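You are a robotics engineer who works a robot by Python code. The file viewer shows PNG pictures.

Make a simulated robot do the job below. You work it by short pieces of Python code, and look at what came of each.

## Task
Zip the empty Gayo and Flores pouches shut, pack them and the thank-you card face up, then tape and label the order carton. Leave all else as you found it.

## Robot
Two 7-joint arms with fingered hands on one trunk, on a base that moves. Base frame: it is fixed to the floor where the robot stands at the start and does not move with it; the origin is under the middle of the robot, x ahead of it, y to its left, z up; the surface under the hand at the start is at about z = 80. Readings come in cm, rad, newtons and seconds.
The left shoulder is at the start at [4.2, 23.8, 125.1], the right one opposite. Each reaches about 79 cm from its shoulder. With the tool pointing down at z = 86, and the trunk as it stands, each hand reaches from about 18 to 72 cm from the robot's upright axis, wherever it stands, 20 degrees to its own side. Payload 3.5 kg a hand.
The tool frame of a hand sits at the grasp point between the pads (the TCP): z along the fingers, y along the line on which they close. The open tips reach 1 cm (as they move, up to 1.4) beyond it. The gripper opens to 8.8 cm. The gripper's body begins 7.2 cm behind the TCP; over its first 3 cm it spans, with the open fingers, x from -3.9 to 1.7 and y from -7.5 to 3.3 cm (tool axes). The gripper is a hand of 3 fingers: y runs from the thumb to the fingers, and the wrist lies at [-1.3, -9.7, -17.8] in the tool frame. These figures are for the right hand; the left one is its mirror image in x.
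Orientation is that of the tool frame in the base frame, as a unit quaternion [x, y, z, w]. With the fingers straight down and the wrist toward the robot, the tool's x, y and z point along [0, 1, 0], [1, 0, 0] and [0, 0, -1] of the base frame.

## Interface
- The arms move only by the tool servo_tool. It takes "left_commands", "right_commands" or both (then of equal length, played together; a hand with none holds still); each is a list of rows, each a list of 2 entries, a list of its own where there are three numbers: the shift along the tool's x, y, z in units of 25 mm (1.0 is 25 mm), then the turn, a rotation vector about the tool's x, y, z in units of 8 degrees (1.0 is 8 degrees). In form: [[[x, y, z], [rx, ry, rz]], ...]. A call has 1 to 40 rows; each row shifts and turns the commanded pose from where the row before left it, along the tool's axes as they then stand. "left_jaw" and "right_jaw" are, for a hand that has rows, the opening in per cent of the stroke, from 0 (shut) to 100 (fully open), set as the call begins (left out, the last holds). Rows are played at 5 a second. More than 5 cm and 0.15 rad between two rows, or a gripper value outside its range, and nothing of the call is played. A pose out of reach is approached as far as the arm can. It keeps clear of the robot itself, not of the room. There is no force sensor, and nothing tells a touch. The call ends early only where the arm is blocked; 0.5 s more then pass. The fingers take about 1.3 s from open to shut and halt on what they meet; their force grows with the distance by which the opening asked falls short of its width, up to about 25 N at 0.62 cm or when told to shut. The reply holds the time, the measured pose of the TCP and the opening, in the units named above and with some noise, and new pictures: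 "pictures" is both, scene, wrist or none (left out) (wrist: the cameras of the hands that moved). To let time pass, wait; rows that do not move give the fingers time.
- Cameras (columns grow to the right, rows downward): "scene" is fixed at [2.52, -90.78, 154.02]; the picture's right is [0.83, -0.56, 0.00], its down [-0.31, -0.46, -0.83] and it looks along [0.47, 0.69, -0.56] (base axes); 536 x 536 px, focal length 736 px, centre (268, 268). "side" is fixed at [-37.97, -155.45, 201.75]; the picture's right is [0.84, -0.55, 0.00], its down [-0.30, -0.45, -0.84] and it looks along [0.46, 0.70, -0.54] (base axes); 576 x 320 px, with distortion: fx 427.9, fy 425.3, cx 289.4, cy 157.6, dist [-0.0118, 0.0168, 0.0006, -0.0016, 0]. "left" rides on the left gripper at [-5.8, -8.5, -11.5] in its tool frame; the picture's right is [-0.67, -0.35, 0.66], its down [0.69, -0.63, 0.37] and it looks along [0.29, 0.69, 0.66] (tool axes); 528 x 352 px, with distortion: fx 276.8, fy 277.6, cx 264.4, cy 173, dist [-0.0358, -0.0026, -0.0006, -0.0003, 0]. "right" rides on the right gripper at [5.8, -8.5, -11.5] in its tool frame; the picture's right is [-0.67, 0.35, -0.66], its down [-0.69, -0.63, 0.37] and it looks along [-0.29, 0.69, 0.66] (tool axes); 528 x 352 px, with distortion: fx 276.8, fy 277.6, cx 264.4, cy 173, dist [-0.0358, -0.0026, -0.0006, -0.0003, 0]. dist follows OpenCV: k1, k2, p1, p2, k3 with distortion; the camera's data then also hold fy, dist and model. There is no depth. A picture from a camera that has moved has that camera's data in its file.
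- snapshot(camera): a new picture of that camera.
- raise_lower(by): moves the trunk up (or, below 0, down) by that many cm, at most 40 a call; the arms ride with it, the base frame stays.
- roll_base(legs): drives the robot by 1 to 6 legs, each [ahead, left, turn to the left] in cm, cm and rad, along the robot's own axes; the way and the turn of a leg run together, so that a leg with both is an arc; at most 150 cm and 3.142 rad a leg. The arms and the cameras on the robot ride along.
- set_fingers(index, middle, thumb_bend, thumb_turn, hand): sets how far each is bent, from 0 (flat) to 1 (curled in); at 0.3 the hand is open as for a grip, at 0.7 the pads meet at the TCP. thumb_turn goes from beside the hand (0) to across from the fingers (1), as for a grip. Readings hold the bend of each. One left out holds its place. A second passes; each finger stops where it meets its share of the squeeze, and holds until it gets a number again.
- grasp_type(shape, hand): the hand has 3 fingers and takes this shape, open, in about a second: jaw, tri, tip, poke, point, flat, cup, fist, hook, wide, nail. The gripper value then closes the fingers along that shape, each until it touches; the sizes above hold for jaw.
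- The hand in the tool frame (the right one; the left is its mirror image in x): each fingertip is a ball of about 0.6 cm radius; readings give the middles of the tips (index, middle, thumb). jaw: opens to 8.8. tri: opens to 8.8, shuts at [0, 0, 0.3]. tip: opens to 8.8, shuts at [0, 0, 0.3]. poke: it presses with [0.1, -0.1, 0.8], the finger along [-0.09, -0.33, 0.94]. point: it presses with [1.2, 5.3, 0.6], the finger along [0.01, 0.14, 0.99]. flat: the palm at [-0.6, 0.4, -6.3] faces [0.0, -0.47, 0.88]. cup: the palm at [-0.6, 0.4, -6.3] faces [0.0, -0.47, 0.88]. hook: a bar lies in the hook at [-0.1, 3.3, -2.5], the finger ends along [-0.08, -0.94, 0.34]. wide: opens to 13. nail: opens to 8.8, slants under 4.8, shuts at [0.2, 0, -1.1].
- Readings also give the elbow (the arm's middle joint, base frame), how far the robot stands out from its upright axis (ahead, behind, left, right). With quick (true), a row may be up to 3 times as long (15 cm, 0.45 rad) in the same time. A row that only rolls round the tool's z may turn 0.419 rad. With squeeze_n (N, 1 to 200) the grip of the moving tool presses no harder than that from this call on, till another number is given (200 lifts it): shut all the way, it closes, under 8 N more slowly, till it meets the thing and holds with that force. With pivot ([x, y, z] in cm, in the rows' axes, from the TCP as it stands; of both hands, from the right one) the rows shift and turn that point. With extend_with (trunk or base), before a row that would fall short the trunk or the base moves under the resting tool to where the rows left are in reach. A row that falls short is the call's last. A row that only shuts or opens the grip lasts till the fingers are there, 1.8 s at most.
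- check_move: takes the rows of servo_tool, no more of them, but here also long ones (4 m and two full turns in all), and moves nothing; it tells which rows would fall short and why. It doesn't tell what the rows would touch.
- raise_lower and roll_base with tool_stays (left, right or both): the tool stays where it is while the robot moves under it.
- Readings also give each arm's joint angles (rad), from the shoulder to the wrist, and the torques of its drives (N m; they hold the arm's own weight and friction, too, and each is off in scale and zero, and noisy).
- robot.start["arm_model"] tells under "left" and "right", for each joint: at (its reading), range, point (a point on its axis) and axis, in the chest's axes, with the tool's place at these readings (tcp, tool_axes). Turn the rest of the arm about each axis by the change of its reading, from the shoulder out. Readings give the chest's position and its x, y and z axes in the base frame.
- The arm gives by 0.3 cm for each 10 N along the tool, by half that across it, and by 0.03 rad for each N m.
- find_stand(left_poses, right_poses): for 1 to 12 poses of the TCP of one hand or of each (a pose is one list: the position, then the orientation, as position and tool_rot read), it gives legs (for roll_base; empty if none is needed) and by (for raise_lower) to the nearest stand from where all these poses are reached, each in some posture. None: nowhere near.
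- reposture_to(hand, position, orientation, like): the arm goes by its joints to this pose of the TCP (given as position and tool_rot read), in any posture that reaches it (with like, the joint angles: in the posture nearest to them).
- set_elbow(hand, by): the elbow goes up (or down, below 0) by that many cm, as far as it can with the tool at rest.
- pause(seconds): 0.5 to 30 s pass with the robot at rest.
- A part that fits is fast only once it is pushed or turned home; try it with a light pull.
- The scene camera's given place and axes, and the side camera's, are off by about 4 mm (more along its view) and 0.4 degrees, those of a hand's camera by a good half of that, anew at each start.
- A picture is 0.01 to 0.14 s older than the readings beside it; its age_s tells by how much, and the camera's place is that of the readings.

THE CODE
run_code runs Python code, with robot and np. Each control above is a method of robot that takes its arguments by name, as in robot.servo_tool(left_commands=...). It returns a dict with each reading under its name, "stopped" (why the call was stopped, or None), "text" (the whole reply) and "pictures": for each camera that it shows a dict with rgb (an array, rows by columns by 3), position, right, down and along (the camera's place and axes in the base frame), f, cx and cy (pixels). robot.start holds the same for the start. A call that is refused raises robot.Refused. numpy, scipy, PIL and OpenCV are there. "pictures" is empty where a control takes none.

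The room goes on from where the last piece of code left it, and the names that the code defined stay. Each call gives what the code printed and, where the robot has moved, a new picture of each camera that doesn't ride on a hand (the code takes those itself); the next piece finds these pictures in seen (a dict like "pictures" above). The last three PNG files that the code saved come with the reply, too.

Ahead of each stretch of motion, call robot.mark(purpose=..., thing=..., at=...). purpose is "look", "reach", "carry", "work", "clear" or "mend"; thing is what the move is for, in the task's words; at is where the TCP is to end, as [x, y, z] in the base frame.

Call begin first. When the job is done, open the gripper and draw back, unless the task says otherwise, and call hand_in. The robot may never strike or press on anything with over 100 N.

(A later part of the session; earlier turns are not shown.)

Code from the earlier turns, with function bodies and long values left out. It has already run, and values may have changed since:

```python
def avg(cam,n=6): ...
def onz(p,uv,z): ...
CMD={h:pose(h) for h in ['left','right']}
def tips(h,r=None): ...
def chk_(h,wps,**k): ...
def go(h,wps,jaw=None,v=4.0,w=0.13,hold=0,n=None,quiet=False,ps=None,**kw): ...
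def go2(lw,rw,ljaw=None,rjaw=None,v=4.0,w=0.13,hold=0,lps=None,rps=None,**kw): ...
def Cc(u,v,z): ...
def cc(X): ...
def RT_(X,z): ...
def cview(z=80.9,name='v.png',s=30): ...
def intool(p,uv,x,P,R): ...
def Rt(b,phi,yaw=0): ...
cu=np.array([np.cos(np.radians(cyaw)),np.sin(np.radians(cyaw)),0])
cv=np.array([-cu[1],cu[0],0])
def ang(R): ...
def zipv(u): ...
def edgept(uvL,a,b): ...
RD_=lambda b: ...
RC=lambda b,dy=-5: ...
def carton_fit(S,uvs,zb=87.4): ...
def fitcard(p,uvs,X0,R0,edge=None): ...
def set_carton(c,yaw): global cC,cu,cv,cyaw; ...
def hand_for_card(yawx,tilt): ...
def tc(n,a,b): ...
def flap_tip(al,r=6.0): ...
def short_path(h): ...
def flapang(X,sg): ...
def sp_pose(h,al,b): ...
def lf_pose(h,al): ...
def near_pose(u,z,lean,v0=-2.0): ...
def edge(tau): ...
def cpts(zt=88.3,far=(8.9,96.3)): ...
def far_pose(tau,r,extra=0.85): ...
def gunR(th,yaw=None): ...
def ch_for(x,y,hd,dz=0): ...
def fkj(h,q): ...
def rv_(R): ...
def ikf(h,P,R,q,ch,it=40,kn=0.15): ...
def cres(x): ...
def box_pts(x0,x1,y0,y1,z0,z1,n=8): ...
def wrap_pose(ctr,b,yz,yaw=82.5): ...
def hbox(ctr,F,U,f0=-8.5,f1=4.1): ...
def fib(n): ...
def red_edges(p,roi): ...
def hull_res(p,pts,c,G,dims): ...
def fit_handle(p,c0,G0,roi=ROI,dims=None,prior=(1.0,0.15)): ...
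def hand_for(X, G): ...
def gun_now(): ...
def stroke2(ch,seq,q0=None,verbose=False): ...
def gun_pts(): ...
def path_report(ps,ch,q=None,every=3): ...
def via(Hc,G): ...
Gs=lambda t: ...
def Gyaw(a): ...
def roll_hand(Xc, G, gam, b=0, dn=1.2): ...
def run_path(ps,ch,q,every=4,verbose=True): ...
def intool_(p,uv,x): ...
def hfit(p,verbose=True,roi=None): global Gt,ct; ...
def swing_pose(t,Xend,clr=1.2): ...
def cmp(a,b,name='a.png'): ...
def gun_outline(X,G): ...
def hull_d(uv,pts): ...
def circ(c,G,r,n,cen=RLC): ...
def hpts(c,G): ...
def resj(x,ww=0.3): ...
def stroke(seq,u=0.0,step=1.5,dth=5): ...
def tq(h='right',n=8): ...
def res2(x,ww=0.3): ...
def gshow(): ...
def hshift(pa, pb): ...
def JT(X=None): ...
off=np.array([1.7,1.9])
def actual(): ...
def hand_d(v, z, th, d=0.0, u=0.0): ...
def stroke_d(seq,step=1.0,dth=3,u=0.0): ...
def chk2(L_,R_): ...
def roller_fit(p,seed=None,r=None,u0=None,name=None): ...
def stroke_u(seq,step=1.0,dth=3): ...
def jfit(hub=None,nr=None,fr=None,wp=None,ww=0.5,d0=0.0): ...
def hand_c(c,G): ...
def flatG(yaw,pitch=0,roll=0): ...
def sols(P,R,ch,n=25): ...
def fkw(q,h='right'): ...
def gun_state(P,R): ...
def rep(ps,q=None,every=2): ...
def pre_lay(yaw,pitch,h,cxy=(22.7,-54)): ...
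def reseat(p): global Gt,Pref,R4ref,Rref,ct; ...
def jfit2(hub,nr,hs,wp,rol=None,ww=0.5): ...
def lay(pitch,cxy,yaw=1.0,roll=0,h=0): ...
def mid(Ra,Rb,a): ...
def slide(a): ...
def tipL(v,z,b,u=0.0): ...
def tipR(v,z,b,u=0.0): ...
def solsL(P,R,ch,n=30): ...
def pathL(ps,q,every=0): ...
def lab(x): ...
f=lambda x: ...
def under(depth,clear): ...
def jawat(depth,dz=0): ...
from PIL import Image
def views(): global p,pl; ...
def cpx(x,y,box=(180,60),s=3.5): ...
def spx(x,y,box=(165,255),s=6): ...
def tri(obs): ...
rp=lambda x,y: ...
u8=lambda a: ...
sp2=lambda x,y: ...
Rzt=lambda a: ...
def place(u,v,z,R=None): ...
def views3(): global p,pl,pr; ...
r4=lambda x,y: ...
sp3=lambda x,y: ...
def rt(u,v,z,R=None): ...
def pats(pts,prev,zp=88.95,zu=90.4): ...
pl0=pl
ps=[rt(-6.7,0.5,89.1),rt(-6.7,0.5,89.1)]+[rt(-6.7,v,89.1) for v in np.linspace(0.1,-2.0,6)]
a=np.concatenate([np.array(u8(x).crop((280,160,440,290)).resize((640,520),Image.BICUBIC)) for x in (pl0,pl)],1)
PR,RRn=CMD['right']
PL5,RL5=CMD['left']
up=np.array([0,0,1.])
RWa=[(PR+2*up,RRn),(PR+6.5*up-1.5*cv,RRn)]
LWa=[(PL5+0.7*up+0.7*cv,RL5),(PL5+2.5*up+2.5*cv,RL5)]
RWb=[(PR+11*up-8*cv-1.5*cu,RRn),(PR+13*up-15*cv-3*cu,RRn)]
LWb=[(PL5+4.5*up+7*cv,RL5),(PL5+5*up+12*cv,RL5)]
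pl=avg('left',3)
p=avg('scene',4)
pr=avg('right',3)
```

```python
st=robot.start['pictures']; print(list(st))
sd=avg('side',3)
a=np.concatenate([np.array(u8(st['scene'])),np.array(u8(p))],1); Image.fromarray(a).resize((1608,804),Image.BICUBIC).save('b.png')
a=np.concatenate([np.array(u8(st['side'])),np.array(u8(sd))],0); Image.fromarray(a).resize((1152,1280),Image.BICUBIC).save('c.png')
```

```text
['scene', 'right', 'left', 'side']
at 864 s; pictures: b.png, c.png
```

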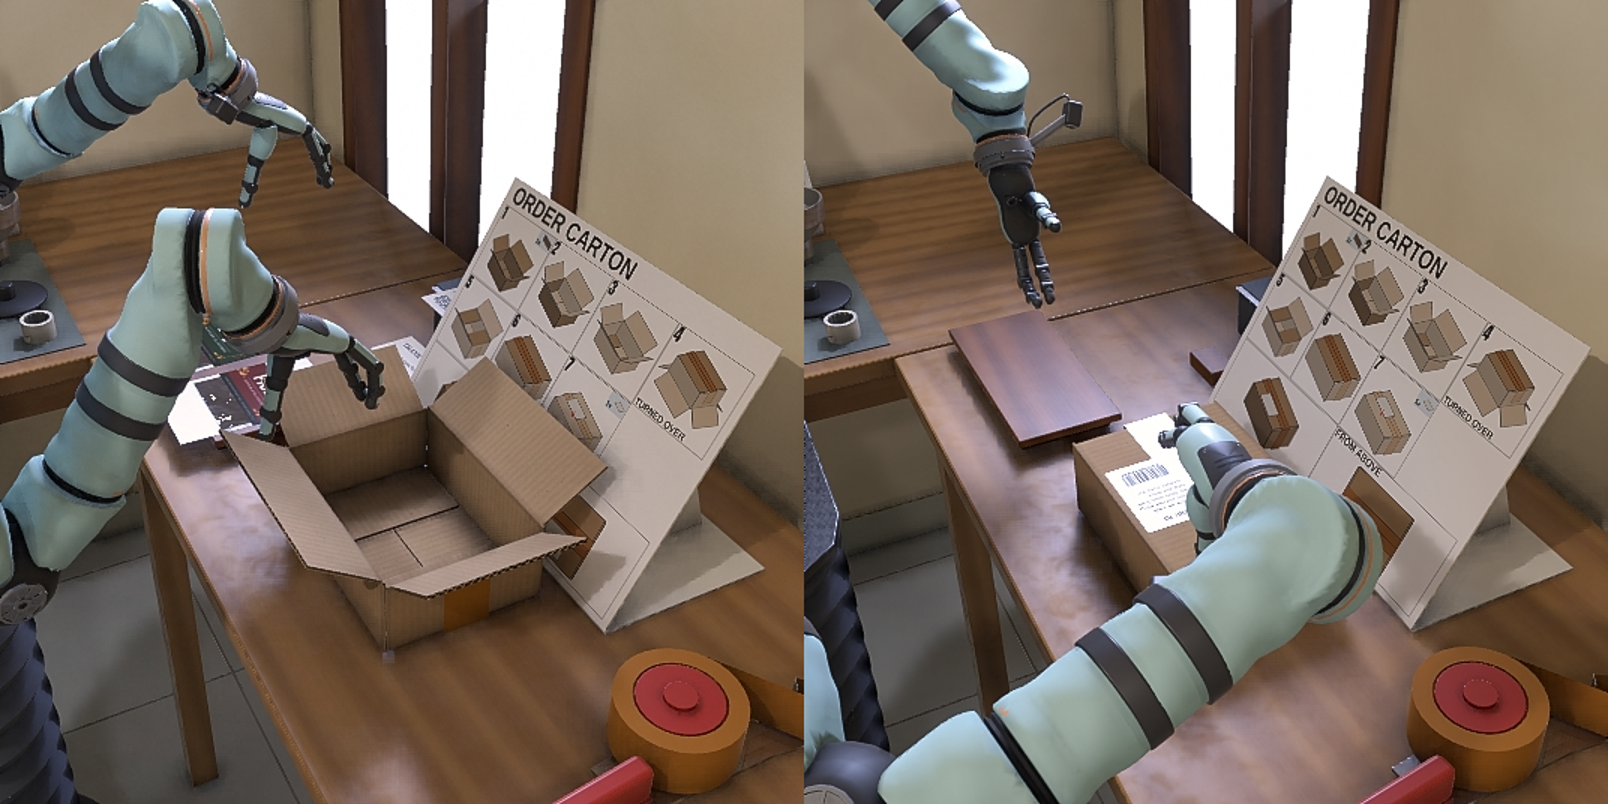

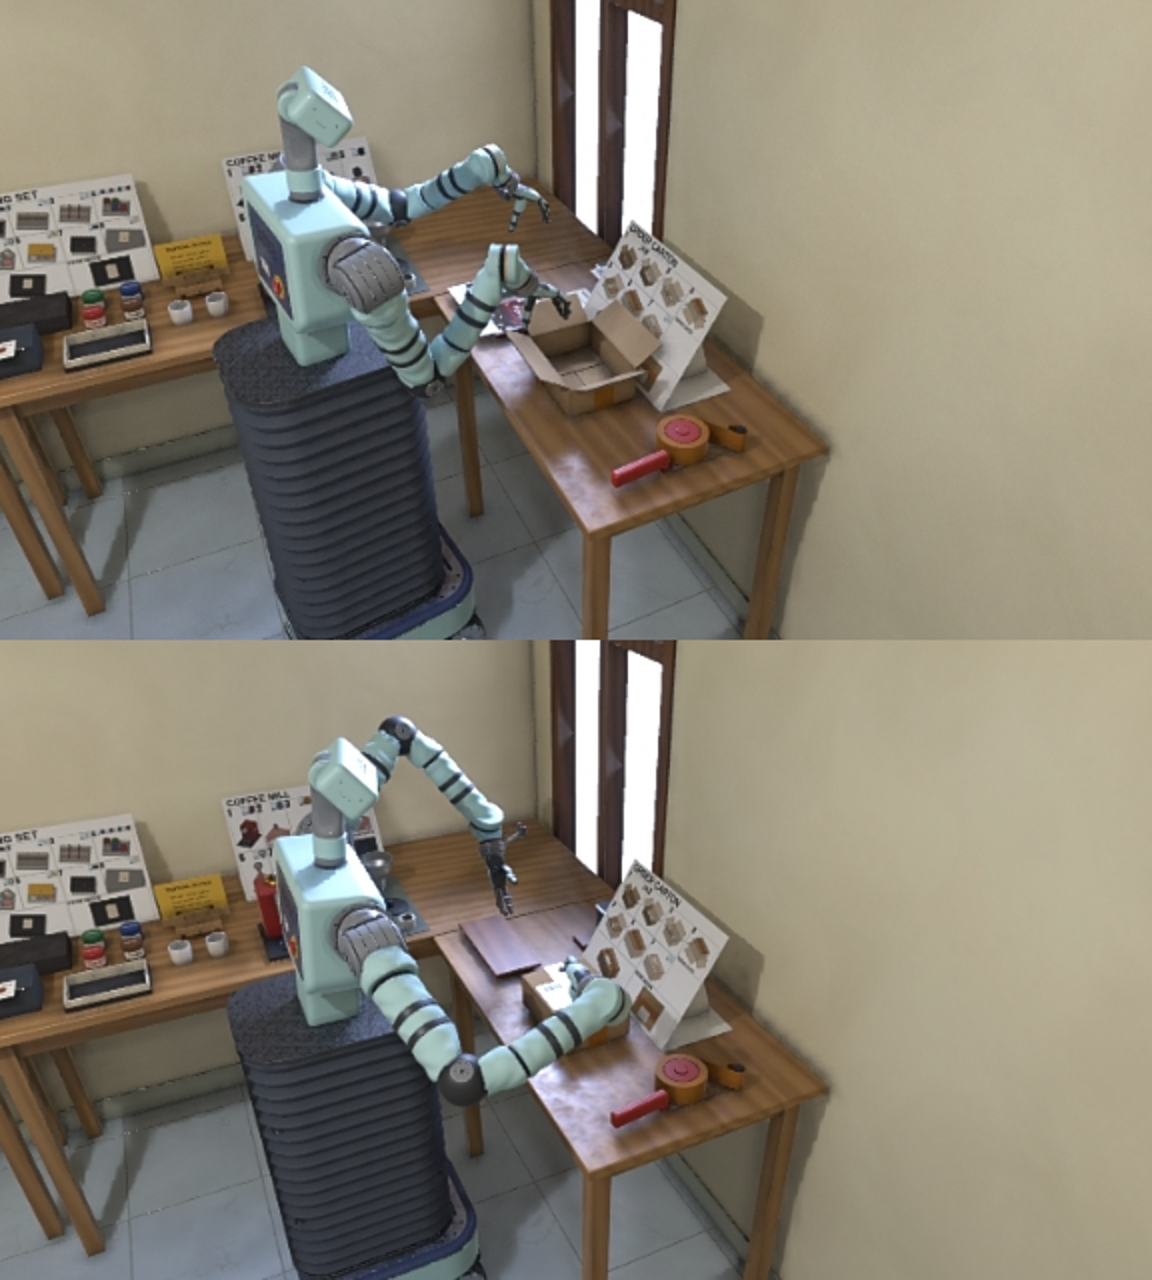

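```python
s0=st['scene']
A=onz(s0,np.array((386/1.5-0.5,651/1.5-0.5))-off,80); B=onz(s0,np.array((540/1.5-0.5,597/1.5-0.5))-off,80)
print(A,B,np.degrees(np.arctan2(*(B-A)[1::-1])))
print(Cc(-8.4,-11.0,80),Cc(8.1,-11.0,80),np.linalg.norm((A+B)/2-Cc(-0.15,-11,80)))
```

```text
[ 40.87 -31.67  80.  ] [ 56.85 -34.18  80.  ] -8.943413982738152
[ 40.1  -30.04  80.  ] [ 56.52 -31.71  80.  ] 2.122740324508965
at 864 s; pictures: none, as the robot has not moved
```

Request:
hand_in()

```text
Handed in.
```

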